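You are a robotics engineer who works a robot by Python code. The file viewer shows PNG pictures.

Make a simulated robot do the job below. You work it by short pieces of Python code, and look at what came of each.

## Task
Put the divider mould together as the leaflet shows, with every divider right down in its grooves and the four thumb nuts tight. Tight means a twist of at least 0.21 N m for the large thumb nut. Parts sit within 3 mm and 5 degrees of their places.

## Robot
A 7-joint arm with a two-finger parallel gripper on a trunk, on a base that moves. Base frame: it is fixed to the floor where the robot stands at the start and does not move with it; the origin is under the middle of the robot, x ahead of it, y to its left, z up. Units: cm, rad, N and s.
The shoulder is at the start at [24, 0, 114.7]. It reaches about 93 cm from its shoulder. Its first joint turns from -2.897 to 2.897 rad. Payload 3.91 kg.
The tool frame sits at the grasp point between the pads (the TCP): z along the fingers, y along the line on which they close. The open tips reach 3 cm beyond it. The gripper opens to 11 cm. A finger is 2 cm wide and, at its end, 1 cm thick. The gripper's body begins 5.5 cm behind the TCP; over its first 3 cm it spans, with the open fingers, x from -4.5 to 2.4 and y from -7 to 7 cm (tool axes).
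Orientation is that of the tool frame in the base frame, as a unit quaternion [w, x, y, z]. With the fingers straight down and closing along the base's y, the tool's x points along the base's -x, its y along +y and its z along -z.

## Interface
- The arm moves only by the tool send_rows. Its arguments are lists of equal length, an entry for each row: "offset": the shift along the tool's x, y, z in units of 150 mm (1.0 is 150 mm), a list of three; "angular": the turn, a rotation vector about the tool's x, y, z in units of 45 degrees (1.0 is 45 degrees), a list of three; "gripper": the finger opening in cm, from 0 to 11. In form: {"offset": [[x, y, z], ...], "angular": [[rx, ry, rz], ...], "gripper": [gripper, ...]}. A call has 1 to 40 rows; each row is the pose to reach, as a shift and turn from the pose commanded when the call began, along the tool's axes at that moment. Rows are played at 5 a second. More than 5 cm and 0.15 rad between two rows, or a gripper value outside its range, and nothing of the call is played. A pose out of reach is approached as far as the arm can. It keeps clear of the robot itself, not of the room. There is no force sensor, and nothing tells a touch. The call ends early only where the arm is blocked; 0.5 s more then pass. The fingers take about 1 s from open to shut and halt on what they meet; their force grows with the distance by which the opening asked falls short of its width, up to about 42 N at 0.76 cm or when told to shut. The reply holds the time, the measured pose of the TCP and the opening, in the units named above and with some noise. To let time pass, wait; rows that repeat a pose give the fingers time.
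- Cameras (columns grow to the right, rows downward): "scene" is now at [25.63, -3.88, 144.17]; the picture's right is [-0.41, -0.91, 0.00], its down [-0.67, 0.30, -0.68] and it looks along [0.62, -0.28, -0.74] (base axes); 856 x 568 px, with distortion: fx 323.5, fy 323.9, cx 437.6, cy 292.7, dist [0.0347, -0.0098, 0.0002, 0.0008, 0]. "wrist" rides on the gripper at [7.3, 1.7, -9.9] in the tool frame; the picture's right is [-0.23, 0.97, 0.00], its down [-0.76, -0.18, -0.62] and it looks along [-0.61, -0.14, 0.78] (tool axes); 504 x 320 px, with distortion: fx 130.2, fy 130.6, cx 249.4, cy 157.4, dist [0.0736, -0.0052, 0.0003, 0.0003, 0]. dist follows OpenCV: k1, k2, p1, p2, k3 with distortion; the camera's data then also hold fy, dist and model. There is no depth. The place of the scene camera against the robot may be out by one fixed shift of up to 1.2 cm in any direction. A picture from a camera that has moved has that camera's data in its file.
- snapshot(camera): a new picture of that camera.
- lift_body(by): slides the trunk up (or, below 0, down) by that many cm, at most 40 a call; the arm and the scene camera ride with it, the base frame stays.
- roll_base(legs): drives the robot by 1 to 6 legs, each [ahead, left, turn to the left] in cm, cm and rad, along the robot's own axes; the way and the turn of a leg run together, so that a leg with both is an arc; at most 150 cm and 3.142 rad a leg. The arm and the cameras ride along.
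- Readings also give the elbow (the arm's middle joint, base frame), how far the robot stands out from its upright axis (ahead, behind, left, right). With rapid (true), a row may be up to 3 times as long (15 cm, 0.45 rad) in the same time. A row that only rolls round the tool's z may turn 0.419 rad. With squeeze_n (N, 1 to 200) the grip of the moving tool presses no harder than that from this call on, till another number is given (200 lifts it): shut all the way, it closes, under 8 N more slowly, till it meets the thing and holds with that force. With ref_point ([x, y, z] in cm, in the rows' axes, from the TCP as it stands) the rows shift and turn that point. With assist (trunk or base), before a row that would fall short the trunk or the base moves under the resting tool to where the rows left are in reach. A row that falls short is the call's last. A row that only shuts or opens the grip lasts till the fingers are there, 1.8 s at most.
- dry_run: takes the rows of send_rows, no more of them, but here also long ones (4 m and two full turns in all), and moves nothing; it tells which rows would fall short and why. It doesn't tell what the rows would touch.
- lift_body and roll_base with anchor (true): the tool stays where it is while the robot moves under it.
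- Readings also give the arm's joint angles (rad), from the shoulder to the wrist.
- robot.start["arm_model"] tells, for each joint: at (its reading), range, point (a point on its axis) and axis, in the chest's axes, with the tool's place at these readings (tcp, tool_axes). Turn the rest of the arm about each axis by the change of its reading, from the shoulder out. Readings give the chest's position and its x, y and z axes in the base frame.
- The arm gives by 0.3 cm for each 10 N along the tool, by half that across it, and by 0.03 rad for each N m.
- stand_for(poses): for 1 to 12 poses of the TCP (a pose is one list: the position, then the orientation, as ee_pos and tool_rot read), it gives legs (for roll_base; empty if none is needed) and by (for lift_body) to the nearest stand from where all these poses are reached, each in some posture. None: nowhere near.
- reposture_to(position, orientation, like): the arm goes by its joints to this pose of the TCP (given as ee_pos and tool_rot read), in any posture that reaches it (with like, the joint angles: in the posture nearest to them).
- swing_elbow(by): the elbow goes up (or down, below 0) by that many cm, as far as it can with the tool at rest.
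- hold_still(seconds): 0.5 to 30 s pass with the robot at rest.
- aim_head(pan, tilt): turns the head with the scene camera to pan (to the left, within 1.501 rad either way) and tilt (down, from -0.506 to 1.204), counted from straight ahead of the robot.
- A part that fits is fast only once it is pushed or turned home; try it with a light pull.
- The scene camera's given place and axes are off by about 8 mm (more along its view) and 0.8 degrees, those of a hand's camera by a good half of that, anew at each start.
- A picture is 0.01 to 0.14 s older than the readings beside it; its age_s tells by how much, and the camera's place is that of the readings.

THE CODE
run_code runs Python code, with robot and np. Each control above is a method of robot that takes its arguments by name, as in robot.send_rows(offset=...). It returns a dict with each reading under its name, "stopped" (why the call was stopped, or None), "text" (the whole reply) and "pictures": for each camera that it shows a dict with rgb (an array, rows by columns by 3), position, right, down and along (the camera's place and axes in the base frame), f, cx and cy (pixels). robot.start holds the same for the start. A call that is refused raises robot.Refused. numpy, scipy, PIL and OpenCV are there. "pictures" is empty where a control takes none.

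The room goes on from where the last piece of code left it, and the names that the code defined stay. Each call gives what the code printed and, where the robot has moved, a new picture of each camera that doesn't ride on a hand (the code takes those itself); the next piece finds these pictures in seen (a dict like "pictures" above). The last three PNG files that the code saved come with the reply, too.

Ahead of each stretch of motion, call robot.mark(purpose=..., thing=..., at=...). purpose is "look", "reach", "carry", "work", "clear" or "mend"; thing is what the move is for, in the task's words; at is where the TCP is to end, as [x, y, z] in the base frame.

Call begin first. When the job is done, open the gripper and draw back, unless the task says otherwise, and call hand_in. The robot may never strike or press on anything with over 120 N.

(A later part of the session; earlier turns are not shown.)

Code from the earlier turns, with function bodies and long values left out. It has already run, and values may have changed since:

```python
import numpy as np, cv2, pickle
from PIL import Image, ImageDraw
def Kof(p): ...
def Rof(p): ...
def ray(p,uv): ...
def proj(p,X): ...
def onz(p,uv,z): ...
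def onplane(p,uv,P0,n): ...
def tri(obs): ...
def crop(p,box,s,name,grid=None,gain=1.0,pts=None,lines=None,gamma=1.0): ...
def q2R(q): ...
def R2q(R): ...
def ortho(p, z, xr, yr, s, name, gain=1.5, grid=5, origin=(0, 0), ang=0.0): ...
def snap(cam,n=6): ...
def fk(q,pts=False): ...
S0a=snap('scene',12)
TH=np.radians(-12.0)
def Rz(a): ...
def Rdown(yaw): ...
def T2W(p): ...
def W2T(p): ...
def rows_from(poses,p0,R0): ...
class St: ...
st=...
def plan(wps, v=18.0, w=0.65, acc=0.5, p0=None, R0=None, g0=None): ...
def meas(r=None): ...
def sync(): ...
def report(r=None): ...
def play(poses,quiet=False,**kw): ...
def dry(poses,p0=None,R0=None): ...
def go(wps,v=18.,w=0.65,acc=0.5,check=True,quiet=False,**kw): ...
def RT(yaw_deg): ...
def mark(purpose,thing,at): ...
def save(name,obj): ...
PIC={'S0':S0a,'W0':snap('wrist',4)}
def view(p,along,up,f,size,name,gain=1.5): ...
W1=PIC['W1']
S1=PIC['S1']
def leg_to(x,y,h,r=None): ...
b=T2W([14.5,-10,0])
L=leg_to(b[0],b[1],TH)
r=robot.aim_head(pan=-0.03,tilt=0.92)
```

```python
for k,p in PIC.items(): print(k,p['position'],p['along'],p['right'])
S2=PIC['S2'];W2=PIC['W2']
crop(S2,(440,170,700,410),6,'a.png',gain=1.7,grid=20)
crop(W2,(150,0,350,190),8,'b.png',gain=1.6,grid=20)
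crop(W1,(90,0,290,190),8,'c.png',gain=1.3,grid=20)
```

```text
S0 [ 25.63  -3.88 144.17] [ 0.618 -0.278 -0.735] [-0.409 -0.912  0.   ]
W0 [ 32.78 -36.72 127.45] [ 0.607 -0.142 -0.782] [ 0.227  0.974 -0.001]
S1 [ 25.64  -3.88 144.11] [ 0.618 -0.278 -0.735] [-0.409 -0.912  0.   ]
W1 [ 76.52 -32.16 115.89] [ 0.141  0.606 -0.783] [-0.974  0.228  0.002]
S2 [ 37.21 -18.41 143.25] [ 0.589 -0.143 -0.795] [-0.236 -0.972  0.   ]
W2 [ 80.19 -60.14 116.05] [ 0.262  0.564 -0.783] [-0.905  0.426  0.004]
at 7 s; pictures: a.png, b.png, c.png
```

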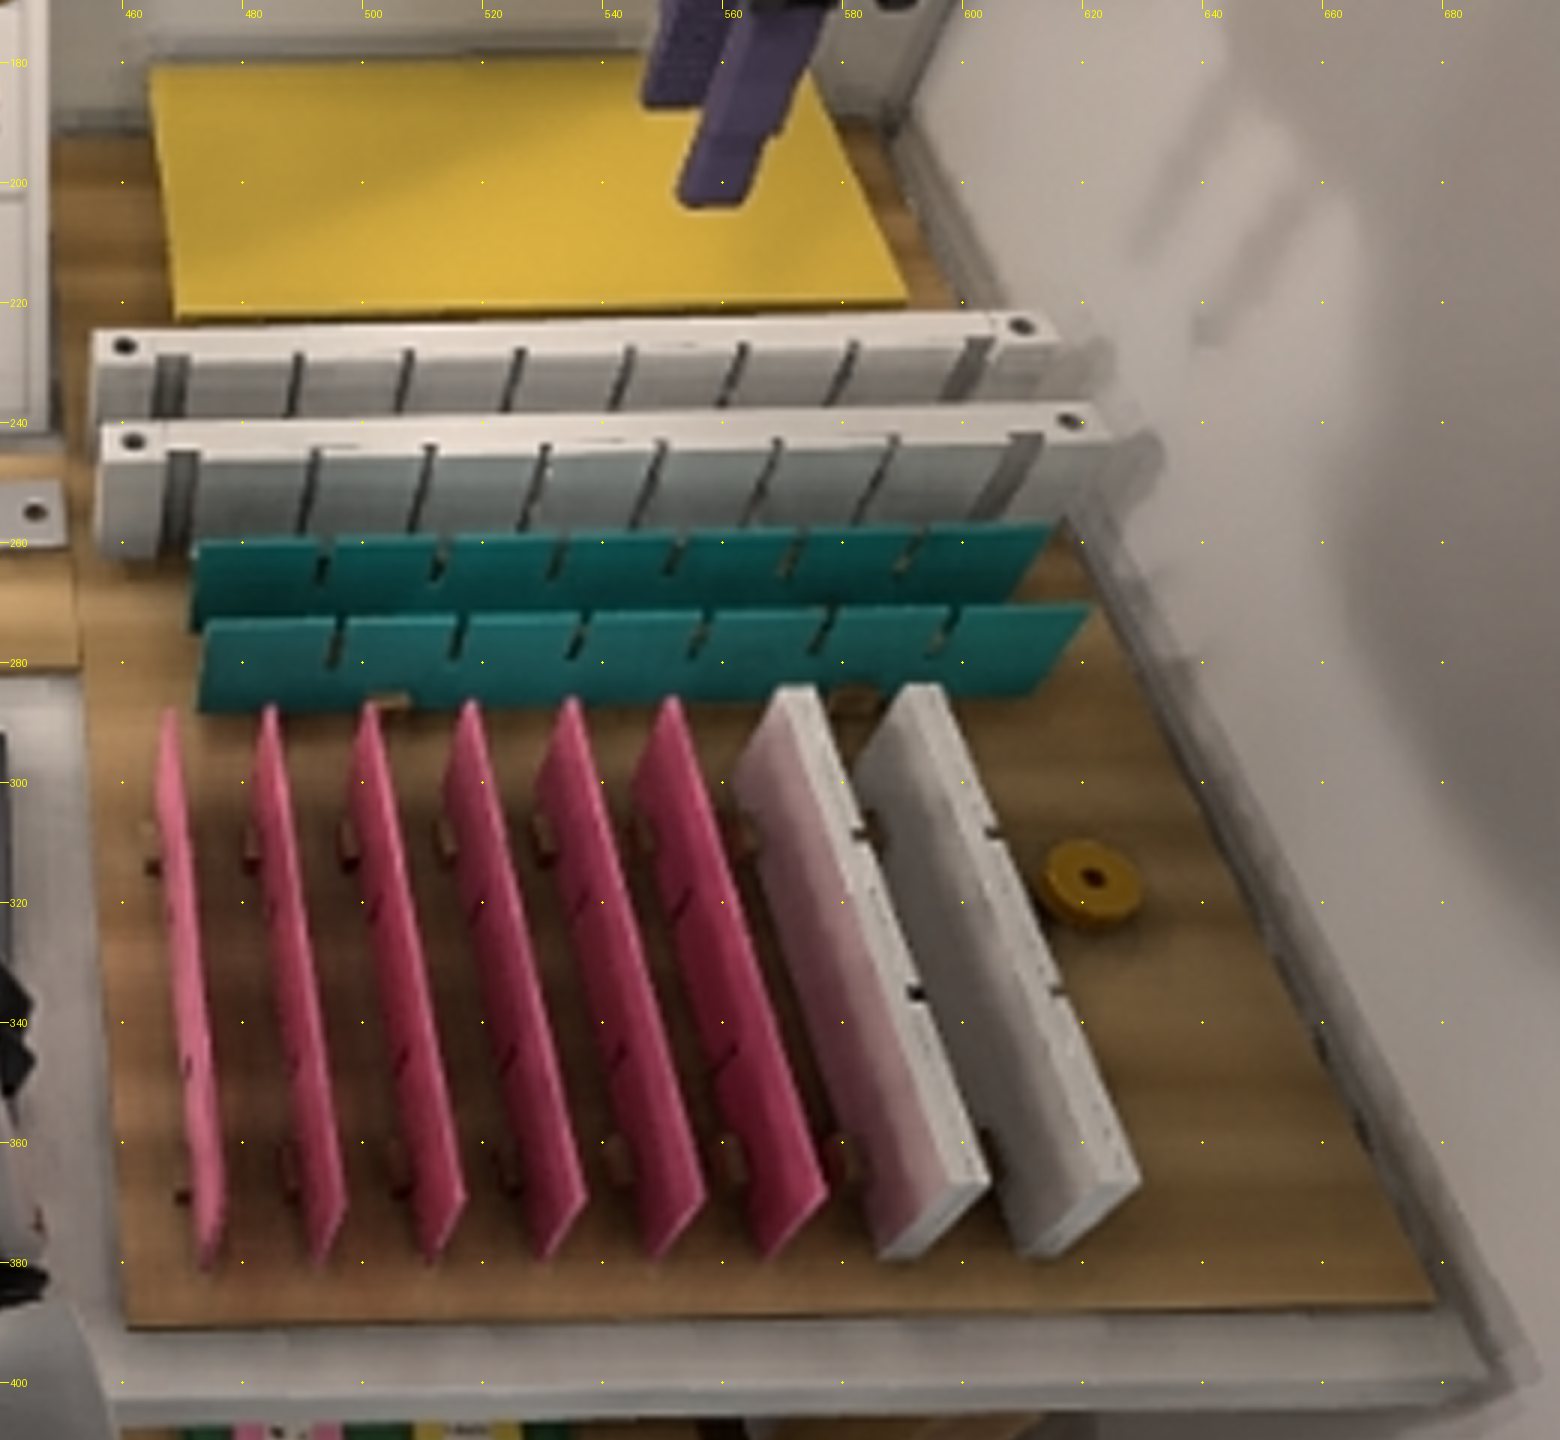

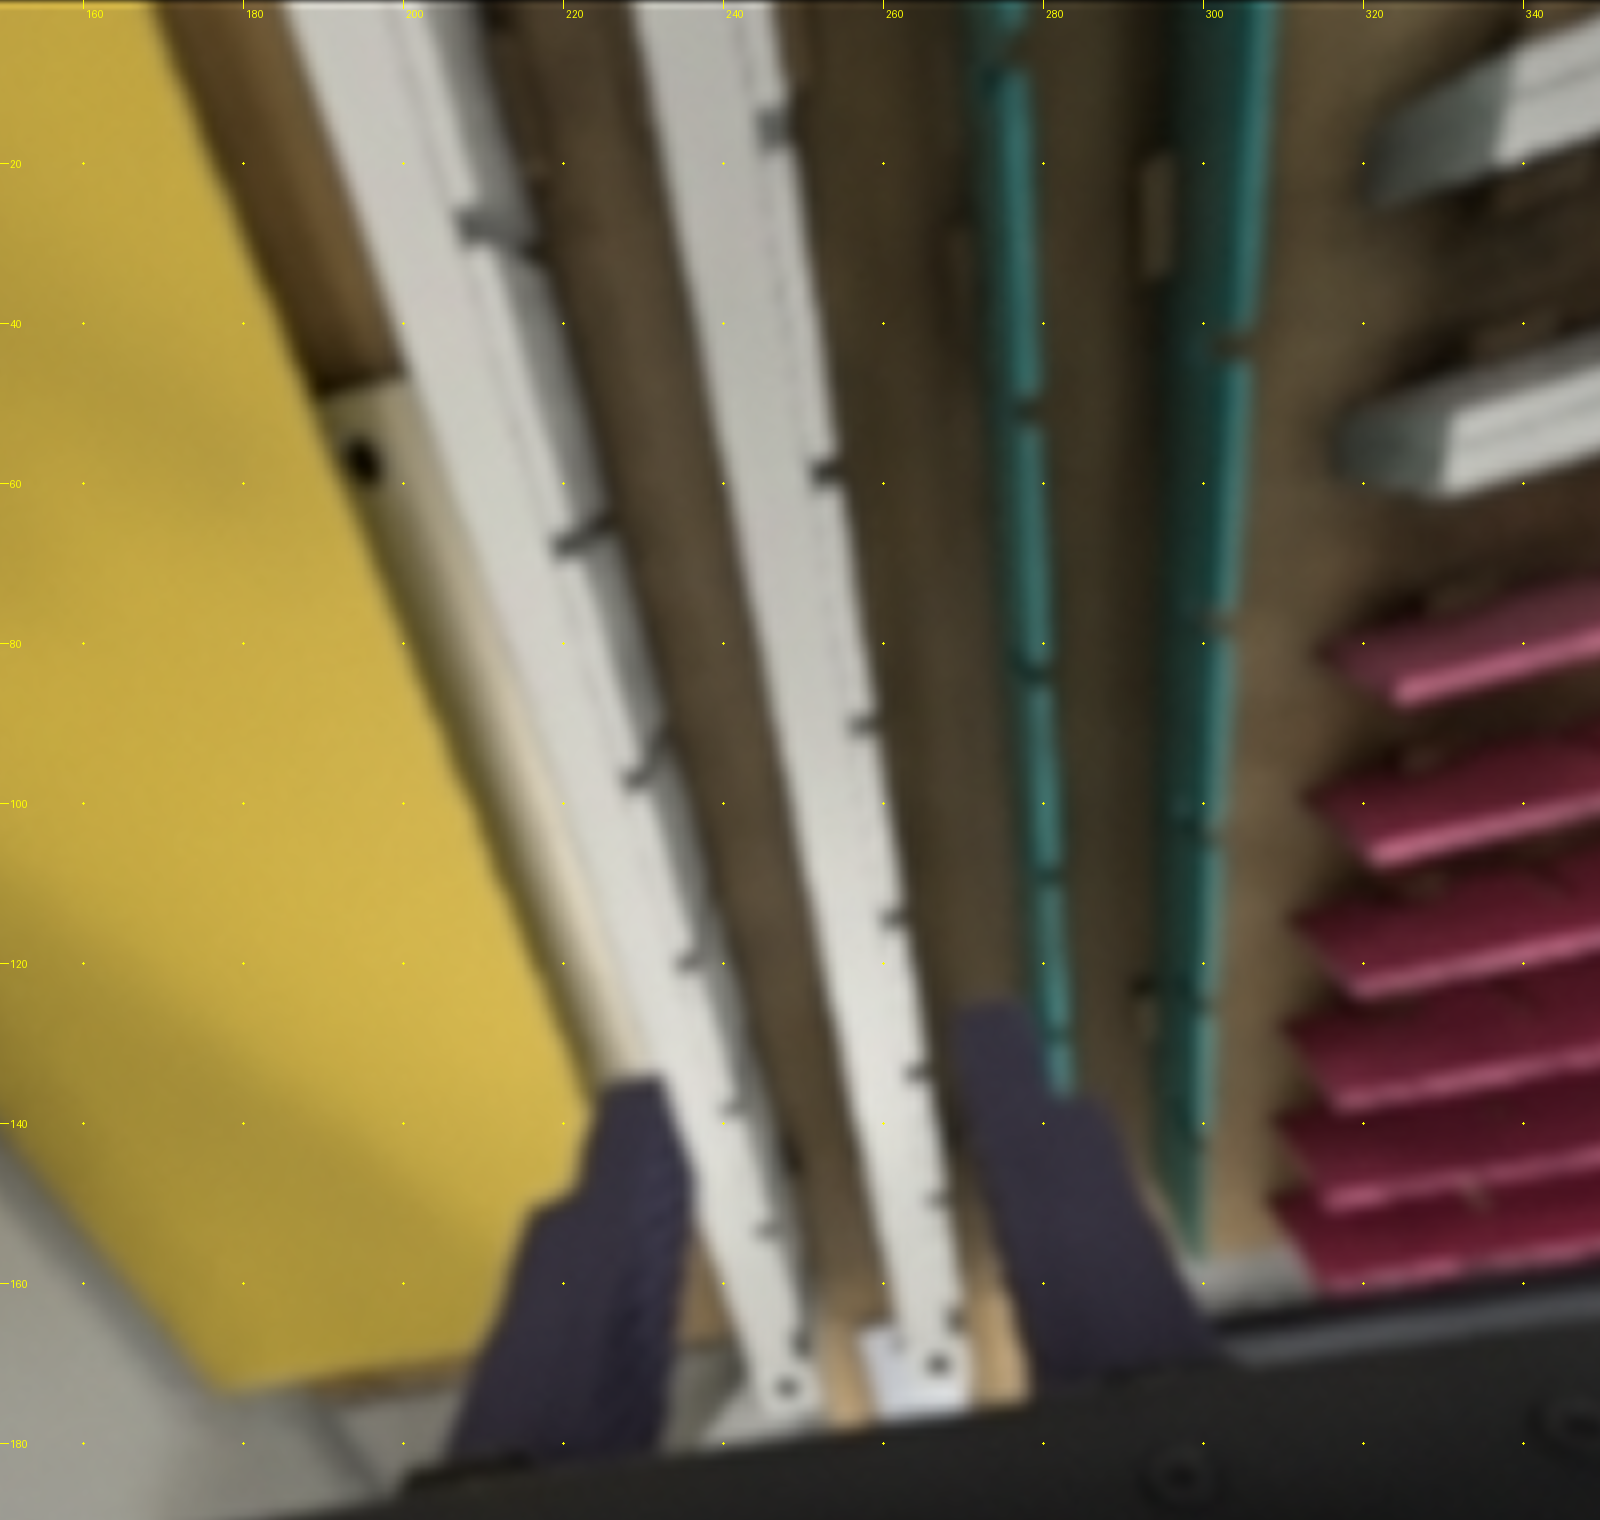

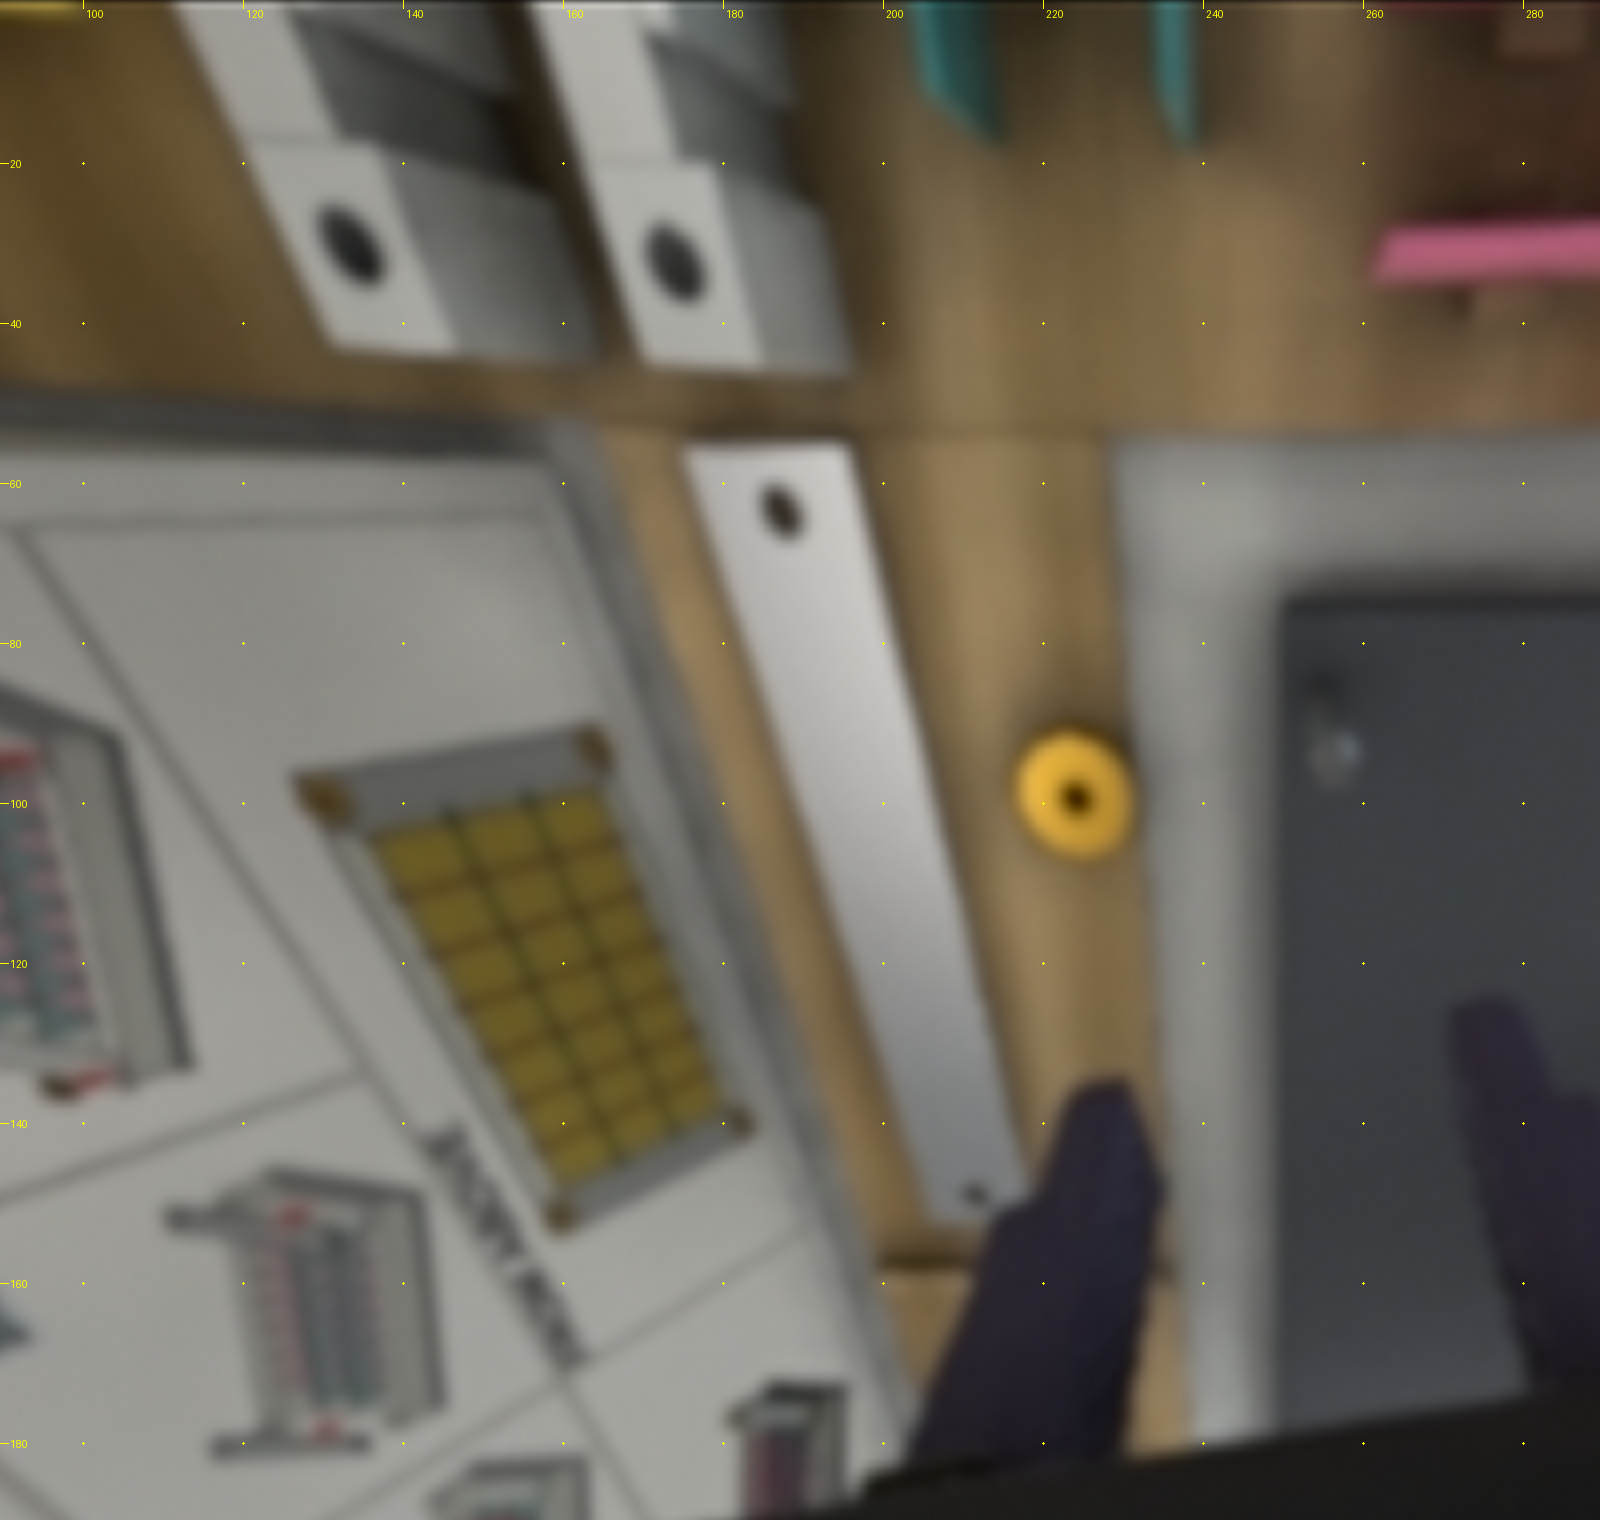

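```python
for i in range(3):
    p=robot.snapshot(camera='wrist')['pictures']['wrist']; print(p['position'].tolist(),p['along'].tolist(),p['right'].tolist(),p['age_s'],p['rgb'][100,100:103].tolist())
pm,Rm=meas(); print(pm,Rm.T@(p['position']-pm),Rm.T@Rof(p).T)
lib6=r'''
from scipy.optimize import least_squares
from scipy.ndimage import map_coordinates, gaussian_filter
def blob(p,uv,r=3.,dark=True,it=4,ch=None):
    a=p['rgb'].astype(float); a=a.mean(2) if ch is None else a@np.array(ch,float)
    u,v=uv
    for _ in range(it):
        xs=np.arange(-r-1,r+1.01,0.25);X,Y=np.meshgrid(xs,xs);D=np.hypot(X,Y)
        I=map_coordinates(a,[v+Y,u+X],order=1,mode='nearest')
        if not dark: I=-I
        ring=(D>r)&(D<=r+1); bg=np.median(I[ring]); lo=I[D<=r].min()
        w=np.clip(lo+0.6*(bg-lo)-I,0,None)*(D<=r)
        u+=(w*X).sum()/w.sum(); v+=(w*Y).sum()/w.sum()
    return np.array([u,v])
if 'PAR' not in globals(): PAR={};PRI={};OBS=[]
def par(name,val,sig=None,force=False):
    if name not in PAR or force:
        PAR[name]=np.atleast_1d(np.array(val,float)).copy()
    PRI[name]=(np.atleast_1d(np.array(val,float)).copy(),np.ones(len(PAR[name]))*(np.array(sig,float) if sig is not None else 50.))
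def rv2R(v):
    t=np.sqrt(v[0]*v[0]+v[1]*v[1]+v[2]*v[2]);K=np.array([[0,-v[2],v[1]],[v[2],0,-v[0]],[-v[1],v[0],0]])
    if t<1e-9: return np.eye(3)+K
    return np.eye(3)+np.sin(t)/t*K+(1-np.cos(t))/t/t*K@K
RTW=Rz(TH)
class Tr(dict):
    def __init__(s,d): super().__init__(d); s.used=set()
    def __getitem__(s,k): s.used.add(k); return super().__getitem__(k)
def camT(k,P):
    # corrected camera in the table frame: position, rotation rows, focal scale
    p=PIC[k]
    if '_R' not in p: p['_R']=Rof(p)@RTW; p['_o']=W2T(p['position'])
    c='s' if p['rgb'].shape[1]>600 else 'w'
    e=P[c+'cam']; R=rv2R(e[3:6]).T@p['_R']; o=p['_o']+p['_R'].T@e[:3]
    if c=='s': o=o+P['sshift']
    if 'd'+k in P:
        d=P['d'+k]; o=o+d[:3]; R=R@rv2R(d[3:6]).T
    return o,R,1+e[6]
def cal(k,P=None):
    # picture dict with corrected camera, in the TABLE frame
    o,R,s=camT(k,P or PAR); q=dict(PIC[k]); q.update(position=o,right=R[0],down=R[1],along=R[2],f=q['f']*s,fy=q['fy']*s); return q
def undist(p,uv):
    uv=np.array(uv,float).reshape(-1,1,2)
    return cv2.undistortPointsIter(uv,Kof(p),np.array(p['dist'],float),None,None,(cv2.TERM_CRITERIA_COUNT|cv2.TERM_CRITERIA_EPS,100,1e-9)).reshape(-1,2)
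def addpt(k,name,fn,uv,sig=0.25):
    OBS[:]=[o for o in OBS if not(o['k']==k and o['name']==name)]
    OBS.append(dict(k=k,name=name,fn=fn,kind='p',uv=np.array(uv,float),n=undist(PIC[k],uv),sig=sig))
def res1(o,P):
    c,R,s=camT(o['k'],P); f=PIC[o['k']]['f']
    X=(o['fn'](P)-c)@R.T
    if o['kind']=='p': return (X[:2]/X[2]*s-o['n'][0])*f
    l=np.cross(X[0],X[1]); l=l/np.hypot(l[0],l[1])
    return (o['n']@l[:2]+l[2]*s)*f
def solve(free=None,obs=None,it=12,verbose=True,c=2.0):
    obs=OBS if obs is None else obs
    deps=[]
    for o in obs:
        T=Tr(PAR); res1(o,T); deps.append(T.used)
    names=sorted(set().union(*deps)) if free is None else list(free)
    keep=[i for i,d in enumerate(deps) if d&set(names)]; obs=[obs[i] for i in keep]; deps=[deps[i] for i in keep]
    idx={};n=0
    for nm in names: idx[nm]=n;n+=len(PAR[nm])
    for _ in range(it):
        H=np.zeros((n,n));g=np.zeros(n)
        for nm in names:
            m,s=PRI[nm];i=idx[nm];L=len(m); H[range(i,i+L),range(i,i+L)]+=1/s**2; g[i:i+L]+=(PAR[nm]-m)/s**2
        for o,dp in zip(obs,deps):
            r=res1(o,PAR);cols=[];J=[]
            for nm in dp:
                if nm not in idx: continue
                a=PAR[nm]
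                for j in range(len(a)):
                    if PRI[nm][1][j]<1e-5: continue
                    a[j]+=1e-5;J.append((res1(o,PAR)-r)/1e-5);a[j]-=1e-5;cols.append(idx[nm]+j)
            if not cols: continue
            J=np.array(J).T
            if o['kind']=='p': w=np.ones(2)/o['sig']**2/(1+(np.linalg.norm(r)/o['sig']/c)**2)
            else: w=1/o['sig']**2/(1+(r/o['sig']/c)**2)*min(1,3/len(r))
            H[np.ix_(cols,cols)]+=J.T@(J*w[:,None]); g[cols]+=J.T@(w*r)
        d=-np.linalg.solve(H,g)
        for nm in names: PAR[nm]+=d[idx[nm]:idx[nm]+len(PAR[nm])]
        if np.abs(d).max()<3e-4: break
    C=np.sqrt(np.diag(np.linalg.inv(H)))
    SD={nm:C[idx[nm]:idx[nm]+len(PAR[nm])] for nm in names}
    if verbose:
        for nm in names:
            if verbose is True or nm in verbose: print(nm,np.array2string(PAR[nm],precision=4),'+-',np.array2string(SD[nm],precision=4))
    return SD
def resid(ks=None,thr=0.0):
    out={}
    for o in OBS:
        if ks and o['k'] not in ks: continue
        r=res1(o,PAR); m=r if o['kind']=='p' else np.array([np.median(r)])
        if np.abs(m).max()>=thr: out.setdefault(o['k'],[]).append('%s%s'%(o['name'],np.array2string(m,precision=2)))
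    for k,v in out.items(): print(k,' '.join(v))
def findedge(p,A,B,t=(0.03,0.97),sr=2.5,step=3.,pol=0,ch=None,ming=3.,mask=None):
    A=np.array(A);B=np.array(B);ts=np.linspace(t[0],t[1],400);X=A+(B-A)*ts[:,None]
    dz=(X-p['position'])@p['along']; ok=dz/np.linalg.norm(X-p['position'],axis=1)>0.35
    if ok.sum()<3: return np.zeros((0,2))
    uv=proj(p,X[ok]);H,W=p['rgb'].shape[:2]
    tg=np.gradient(uv,axis=0);s=np.r_[0,np.cumsum(np.linalg.norm(np.diff(uv,axis=0),axis=1))];tg/=np.linalg.norm(tg,axis=1,keepdims=True)
    n=max(2,int(s[-1]/step)+1);ii=np.searchsorted(s,np.linspace(0,s[-1],n)).clip(0,len(s)-1);out=[]
    a=p['rgb'].astype(np.float32);ds=np.arange(-sr-2,sr+2.01,0.25)
    for i in ii:
        u,v=uv[i]
        if not(3<u<W-4 and 3<v<H-4): continue
        if mask is not None and mask[int(v+.5),int(u+.5)]: continue
        nn=np.array([-tg[i,1],tg[i,0]]);pr=0
        for e in (-1,0,1):
            q=uv[i]+e*tg[i]*min(1,s[-1]/4)+ds[:,None]*nn
            pr=pr+cv2.remap(a,q[:,0].astype(np.float32)[None],q[:,1].astype(np.float32)[None],cv2.INTER_CUBIC,borderMode=cv2.BORDER_REPLICATE)[0]/3
        gr=gaussian_filter(np.gradient(pr,0.25,axis=0),(2,0),mode='nearest')
        if ch is not None: gm=gr@np.array(ch,float); gm=gm*pol if pol else np.abs(gm)
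        elif pol: gm=gr.mean(1)*pol
        else: gm=np.linalg.norm(gr,axis=1)/1.732
        c=[j for j in range(1,len(ds)-1) if abs(ds[j])<=sr and gm[j]>=gm[j-1] and gm[j]>gm[j+1] and gm[j]>ming]
        if not c: continue
        j=max(c,key=lambda j:gm[j]*np.exp(-0.5*(ds[j]/sr)**2))
        x=ds[j]+0.25*0.5*(gm[j-1]-gm[j+1])/(gm[j-1]-2*gm[j]+gm[j+1])
        out.append(uv[i]+x*nn)
    return np.array(out).reshape(-1,2)
def addedge(k,name,fn,sig=0.25,**kw):
    OBS[:]=[o for o in OBS if not(o['k']==k and o['name']==name)]
    A,B=fn(PAR); uv=findedge(cal(k),A,B,mask=PIC[k].get('mask'),**kw)
    if len(uv)>=2: OBS.append(dict(k=k,name=name,fn=fn,kind='e',uv=uv,n=undist(PIC[k],uv),sig=sig,kw=kw))
    return len(uv)
def redetect(ks=None,**kw2):
    for o in [o for o in OBS if o['kind']=='e' and (ks is None or o['k'] in ks)]:
        addedge(o['k'],o['name'],o['fn'],o['sig'],**{**o['kw'],**kw2})
def show(k,box,s,name,gain=1.5,segs=(),pts=(),obs=True,grid=20,gamma=1.0):
    p=cal(k);im=crop(p,box,s,None,gain=gain,grid=grid,gamma=gamma);d=ImageDraw.Draw(im,'RGBA');f=lambda q:((q[0]-int(box[0])+.5)*s-.5,(q[1]-int(box[1])+.5)*s-.5)
    def seg(A,B,col):
        X=np.array(A)+(np.array(B)-np.array(A))*np.linspace(0,1,30)[:,None]
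        X=X[((X-p['position'])@p['along'])/np.linalg.norm(X-p['position'],axis=1)>0.33]
        if len(X)>1: d.line([f(q) for q in proj(p,X)],fill=col)
    def cross(q,col):
        X,Y=f(q);d.line([(X-6,Y),(X+6,Y)],fill=col);d.line([(X,Y-6),(X,Y+6)],fill=col)
    for A,B in segs: seg(A,B,(0,255,0,200))
    for X in pts: cross(proj(p,X),(0,255,0))
    if obs:
        for o in OBS:
            if o['k']!=k: continue
            if o['kind']=='p': cross(proj(p,o['fn'](PAR)),(0,255,0)); X,Y=f(o['uv']); d.ellipse([X-2,Y-2,X+2,Y+2],fill=(255,0,0))
            else:
                seg(*o['fn'](PAR),(0,255,0,160))
                for q in o['uv']: X,Y=f(q); d.ellipse([X-1.5,Y-1.5,X+1.5,Y+1.5],fill=(255,0,0))
    if name: im.save(name)
    return im
'''
open('lib.py','a').write(lib6); exec(lib6)
par('scam',[0]*7,[0.5,0.5,0.8,0.01,0.01,0.01,0.002]); par('sshift',[0,0,0],0.5); par('wcam',[0]*7,[0.3,0.3,0.4,0.006,0.006,0.006,0.002])
FP={'W2L':{'S1':(449.2,219.9),'S2':(460.5,227.2),'W1':(133.6,30.3),'W2':(248,173)},
'W1L':{'S1':(453.6,231.6),'S2':(462,243.3),'W1':(174,32.4),'W2':(266.8,170.2)},
'W2R':{'S1':(567.7,204.2),'S2':(609.9,224)},'W1R':{'S1':(576.8,214.6),'S2':(617.8,239.7)},
'b1R':{'S1':(439.6,245.1),'S2':(445.5,255),'W1':(187.4,63.5)},'b1L':{'S1':(370,256.4),'W1':(211.5,149)},
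'nutC':{'S1':(592.3,270.4),'S2':(621.9,315.8)},'nutB':{'S1':(423,260.4),'W1':(224.1,99.3)},'nutA':{'S1':(344,265.4),'S2':(334,267)}}
for nm,d in FP.items():
    for k,uv in d.items():
        big=(k=='W1' and nm in('W2L','W1L'))
        d[k]=blob(PIC[k],uv,r=6.5 if big else (4 if k=='W1' and nm in('b1R','nutB') else 2.0))
    X,_=tri([(cal(k),uv) for k,uv in d.items()]); par(nm,X,force=True)
    for k,uv in d.items(): addpt(k,nm,(lambda P,nm=nm:P[nm]),uv)
solve(); resid()
```

```text
[80.19, -60.14, 116.05] [0.2619, 0.564, -0.7831] [-0.9049, 0.4258, 0.0041] 0.104 [[77, 74, 63], [77, 74, 63], [77, 74, 63]]
[80.19, -60.14, 116.05] [0.2619, 0.564, -0.7831] [-0.9049, 0.4258, 0.0041] 0.104 [[72, 70, 60], [73, 70, 60], [73, 71, 60]]
[80.19, -60.14, 116.05] [0.2619, 0.564, -0.7831] [-0.9049, 0.4258, 0.0041] 0.104 [[87, 84, 72], [88, 84, 73], [88, 84, 72]]
[ 83.32 -53.5  105.82] [  7.154   1.687 -10.223] [[-0.225 -0.762 -0.607]
 [ 0.974 -0.177 -0.139]
 [-0.001 -0.623  0.783]]
W1L [ 91.8671 -17.4687  90.7611] +- [0.2967 0.3049 0.3611]
W1R [ 91.5115 -52.2928  90.821 ] +- [0.7064 0.7351 0.7257]
W2L [ 97.0717 -17.5374  90.7577] +- [0.3127 0.3137 0.3664]
W2R [ 96.6878 -52.2867  90.8645] +- [0.8117 0.7659 0.7655]
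b1L [92.6419  4.9982 85.7552] +- [0.3432 0.3295 0.4482]
b1R [ 93.132  -13.9692  85.7662] +- [0.3208 0.311  0.4027]
nutA [89.6868 11.7069 86.5484] +- [0.4628 0.3445 0.4749]
nutB [87.1055 -8.1714 86.6786] +- [0.2986 0.3014 0.3929]
nutC [ 74.2426 -48.6214  86.624 ] +- [0.4402 0.575  0.5925]
scam [ 0.027   0.216   0.4043 -0.0133  0.0058  0.0052  0.0001] +- [0.4105 0.402  0.6313 0.0046 0.0042 0.0052 0.002 ]
sshift [-0.2616  0.2198 -0.3695] +- [0.3514 0.3737 0.441 ]
wcam [-0.098  -0.0238 -0.3363  0.0033  0.0002 -0.0038 -0.0001] +- [0.2662 0.2777 0.3425 0.0049 0.005  0.0036 0.002 ]
S1 W2L[-0.03  0.06] W1L[ 0.12 -0.  ] W2R[0.1  0.04] W1R[-0.11 -0.04] b1R[-0.06  0.01] b1L[-0.03 -0.03] nutC[0.08 0.02] nutB[0.01 0.  ] nutA[0.02 0.02]
S2 W2L[-0.03  0.02] W1L[-0.06 -0.01] W2R[-0.07 -0.05] W1R[0.08 0.05] b1R[ 0.08 -0.01] nutC[-0.06 -0.03] nutA[-0.02 -0.02]
W1 W2L[-0.06 -0.01] W1L[0.   0.02] b1R[0.01 0.02] b1L[ 0.02 -0.05] nutB[-0.    0.01]
W2 W2L[0.07 0.  ] W1L[-0.01 -0.01]
at 7 s; pictures: none, as the robot has not moved
```

```python
lib7=r'''
def loc(P,nm,x):
    q=P[nm]; x=np.asarray(x,float)
    R=rv2R([0,0,q[3]])
    if len(q)>4: R=rv2R([q[4],q[5],0])@R
    return q[:3]+x@R.T
def bedge(nm,dn,code):
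    # code: 3 chars for u,v,z : '+','-','*' ; z: 't','b','*'
    def fn(P):
        d=P[dn];A=[];B=[]
        for i,c in enumerate(code):
            lo,hi=((-d[i]/2,d[i]/2) if i<2 else (-d[2],0))
            a,b={'+':(hi,hi),'t':(hi,hi),'-':(lo,lo),'b':(lo,lo),'*':(lo,hi)}[c];A.append(a);B.append(b)
        return loc(P,nm,[A,B])
    return fn
CODES=['*+t','*-t','+*t','-*t','*+b','*-b','+*b','-*b','++*','+-*','-+*','--*']
def boxsegs(nm,dn,codes=CODES): return [bedge(nm,dn,c)(PAR) for c in codes]
def E(k,nm,dn,codes,**kw):
    return [addedge(k,nm+c,bedge(nm,dn,c),**kw) for c in codes.split()]
'''
open('lib.py','a').write(lib7); exec(lib7)
for k in ['S0','S1','S2']: par('d'+k,[0]*6,[0.05]*3+[0.0005]*3)
for k in ['W0','W1','W2']: par('d'+k,[0]*6,[0.1]*3+[0.002]*3)
par('LW',[2.0,37.4,5.2]); par('hs',34.8); par('pitch',4.3)
par('w1',[91.7,-34.9,90.8,-0.01]); par('w2',[96.9,-34.9,90.8,-0.01])
for nm,o,sg in [('W1L','w1',1),('W1R','w1',-1),('W2L','w2',1),('W2R','w2',-1)]:
    for k,uv in FP[nm].items(): addpt(k,nm,(lambda P,o=o,sg=sg:loc(P,o,[0,sg*P['hs'][0]/2,0])),uv,0.15)
solve(verbose=['w1','w2','hs'])
for k,uv in [('S2',(226,391)),('S2',(258.5,294)),('S2',(441,292.5)),('S1',(443,273)),('S1',(464,344)),('S0',(271.5,376.5))]:
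    print(k,onz(cal(k),uv,86.4))
print(onz(cal('W1'),(249.5,74.5),86.4),onz(cal('W1'),(365,73),86.4))
for uv in [(479,245),(498,244),(511.3,244),(530.5,243.8),(549.8,243.2),(569.2,242.7),(588.6,242.5),(492.2,244.5),(470.5,245),(610.7,242)]: print(onz(cal('S2'),uv,PAR['w1'][2]))
crop(S0a,(250,260,490,400),7,'a.png',gain=1.8,grid=20)
crop(S2,(190,260,460,410),6.5,'b.png',gain=1.8,grid=20)
crop(W1,(230,0,420,190),8,'c.png',gain=1.6,grid=20)
```

```text
hs [34.7909] +- [0.3697]
w1 [ 91.6929 -34.7851  90.7571  -0.0106] +- [0.3242 0.399  0.3727 0.008 ]
w2 [ 96.93   -34.8545  90.7347  -0.0093] +- [0.3426 0.4031 0.3789 0.0088]
S2 [61.656 25.995 86.4  ]
S2 [82.604 26.572 86.4  ]
S2 [ 81.569 -12.329  86.4  ]
S1 [ 81.731 -12.177  86.4  ]
S1 [ 60.511 -11.636  86.4  ]
S0 [61.674 26.159 86.4  ]
[ 81.713 -12.28   86.4  ] [ 60.511 -11.559  86.4  ]
[ 91.174 -21.17   90.757]
[ 91.318 -25.432  90.757]
[ 91.2   -28.383  90.757]
[ 91.09  -32.645  90.757]
[ 91.1   -36.946  90.757]
[ 91.075 -41.254  90.757]
[ 90.956 -45.524  90.757]
[ 91.214 -24.121  90.757]
[ 91.247 -19.281  90.757]
[ 90.902 -50.395  90.757]
at 7 s; pictures: a.png, b.png, c.png
```

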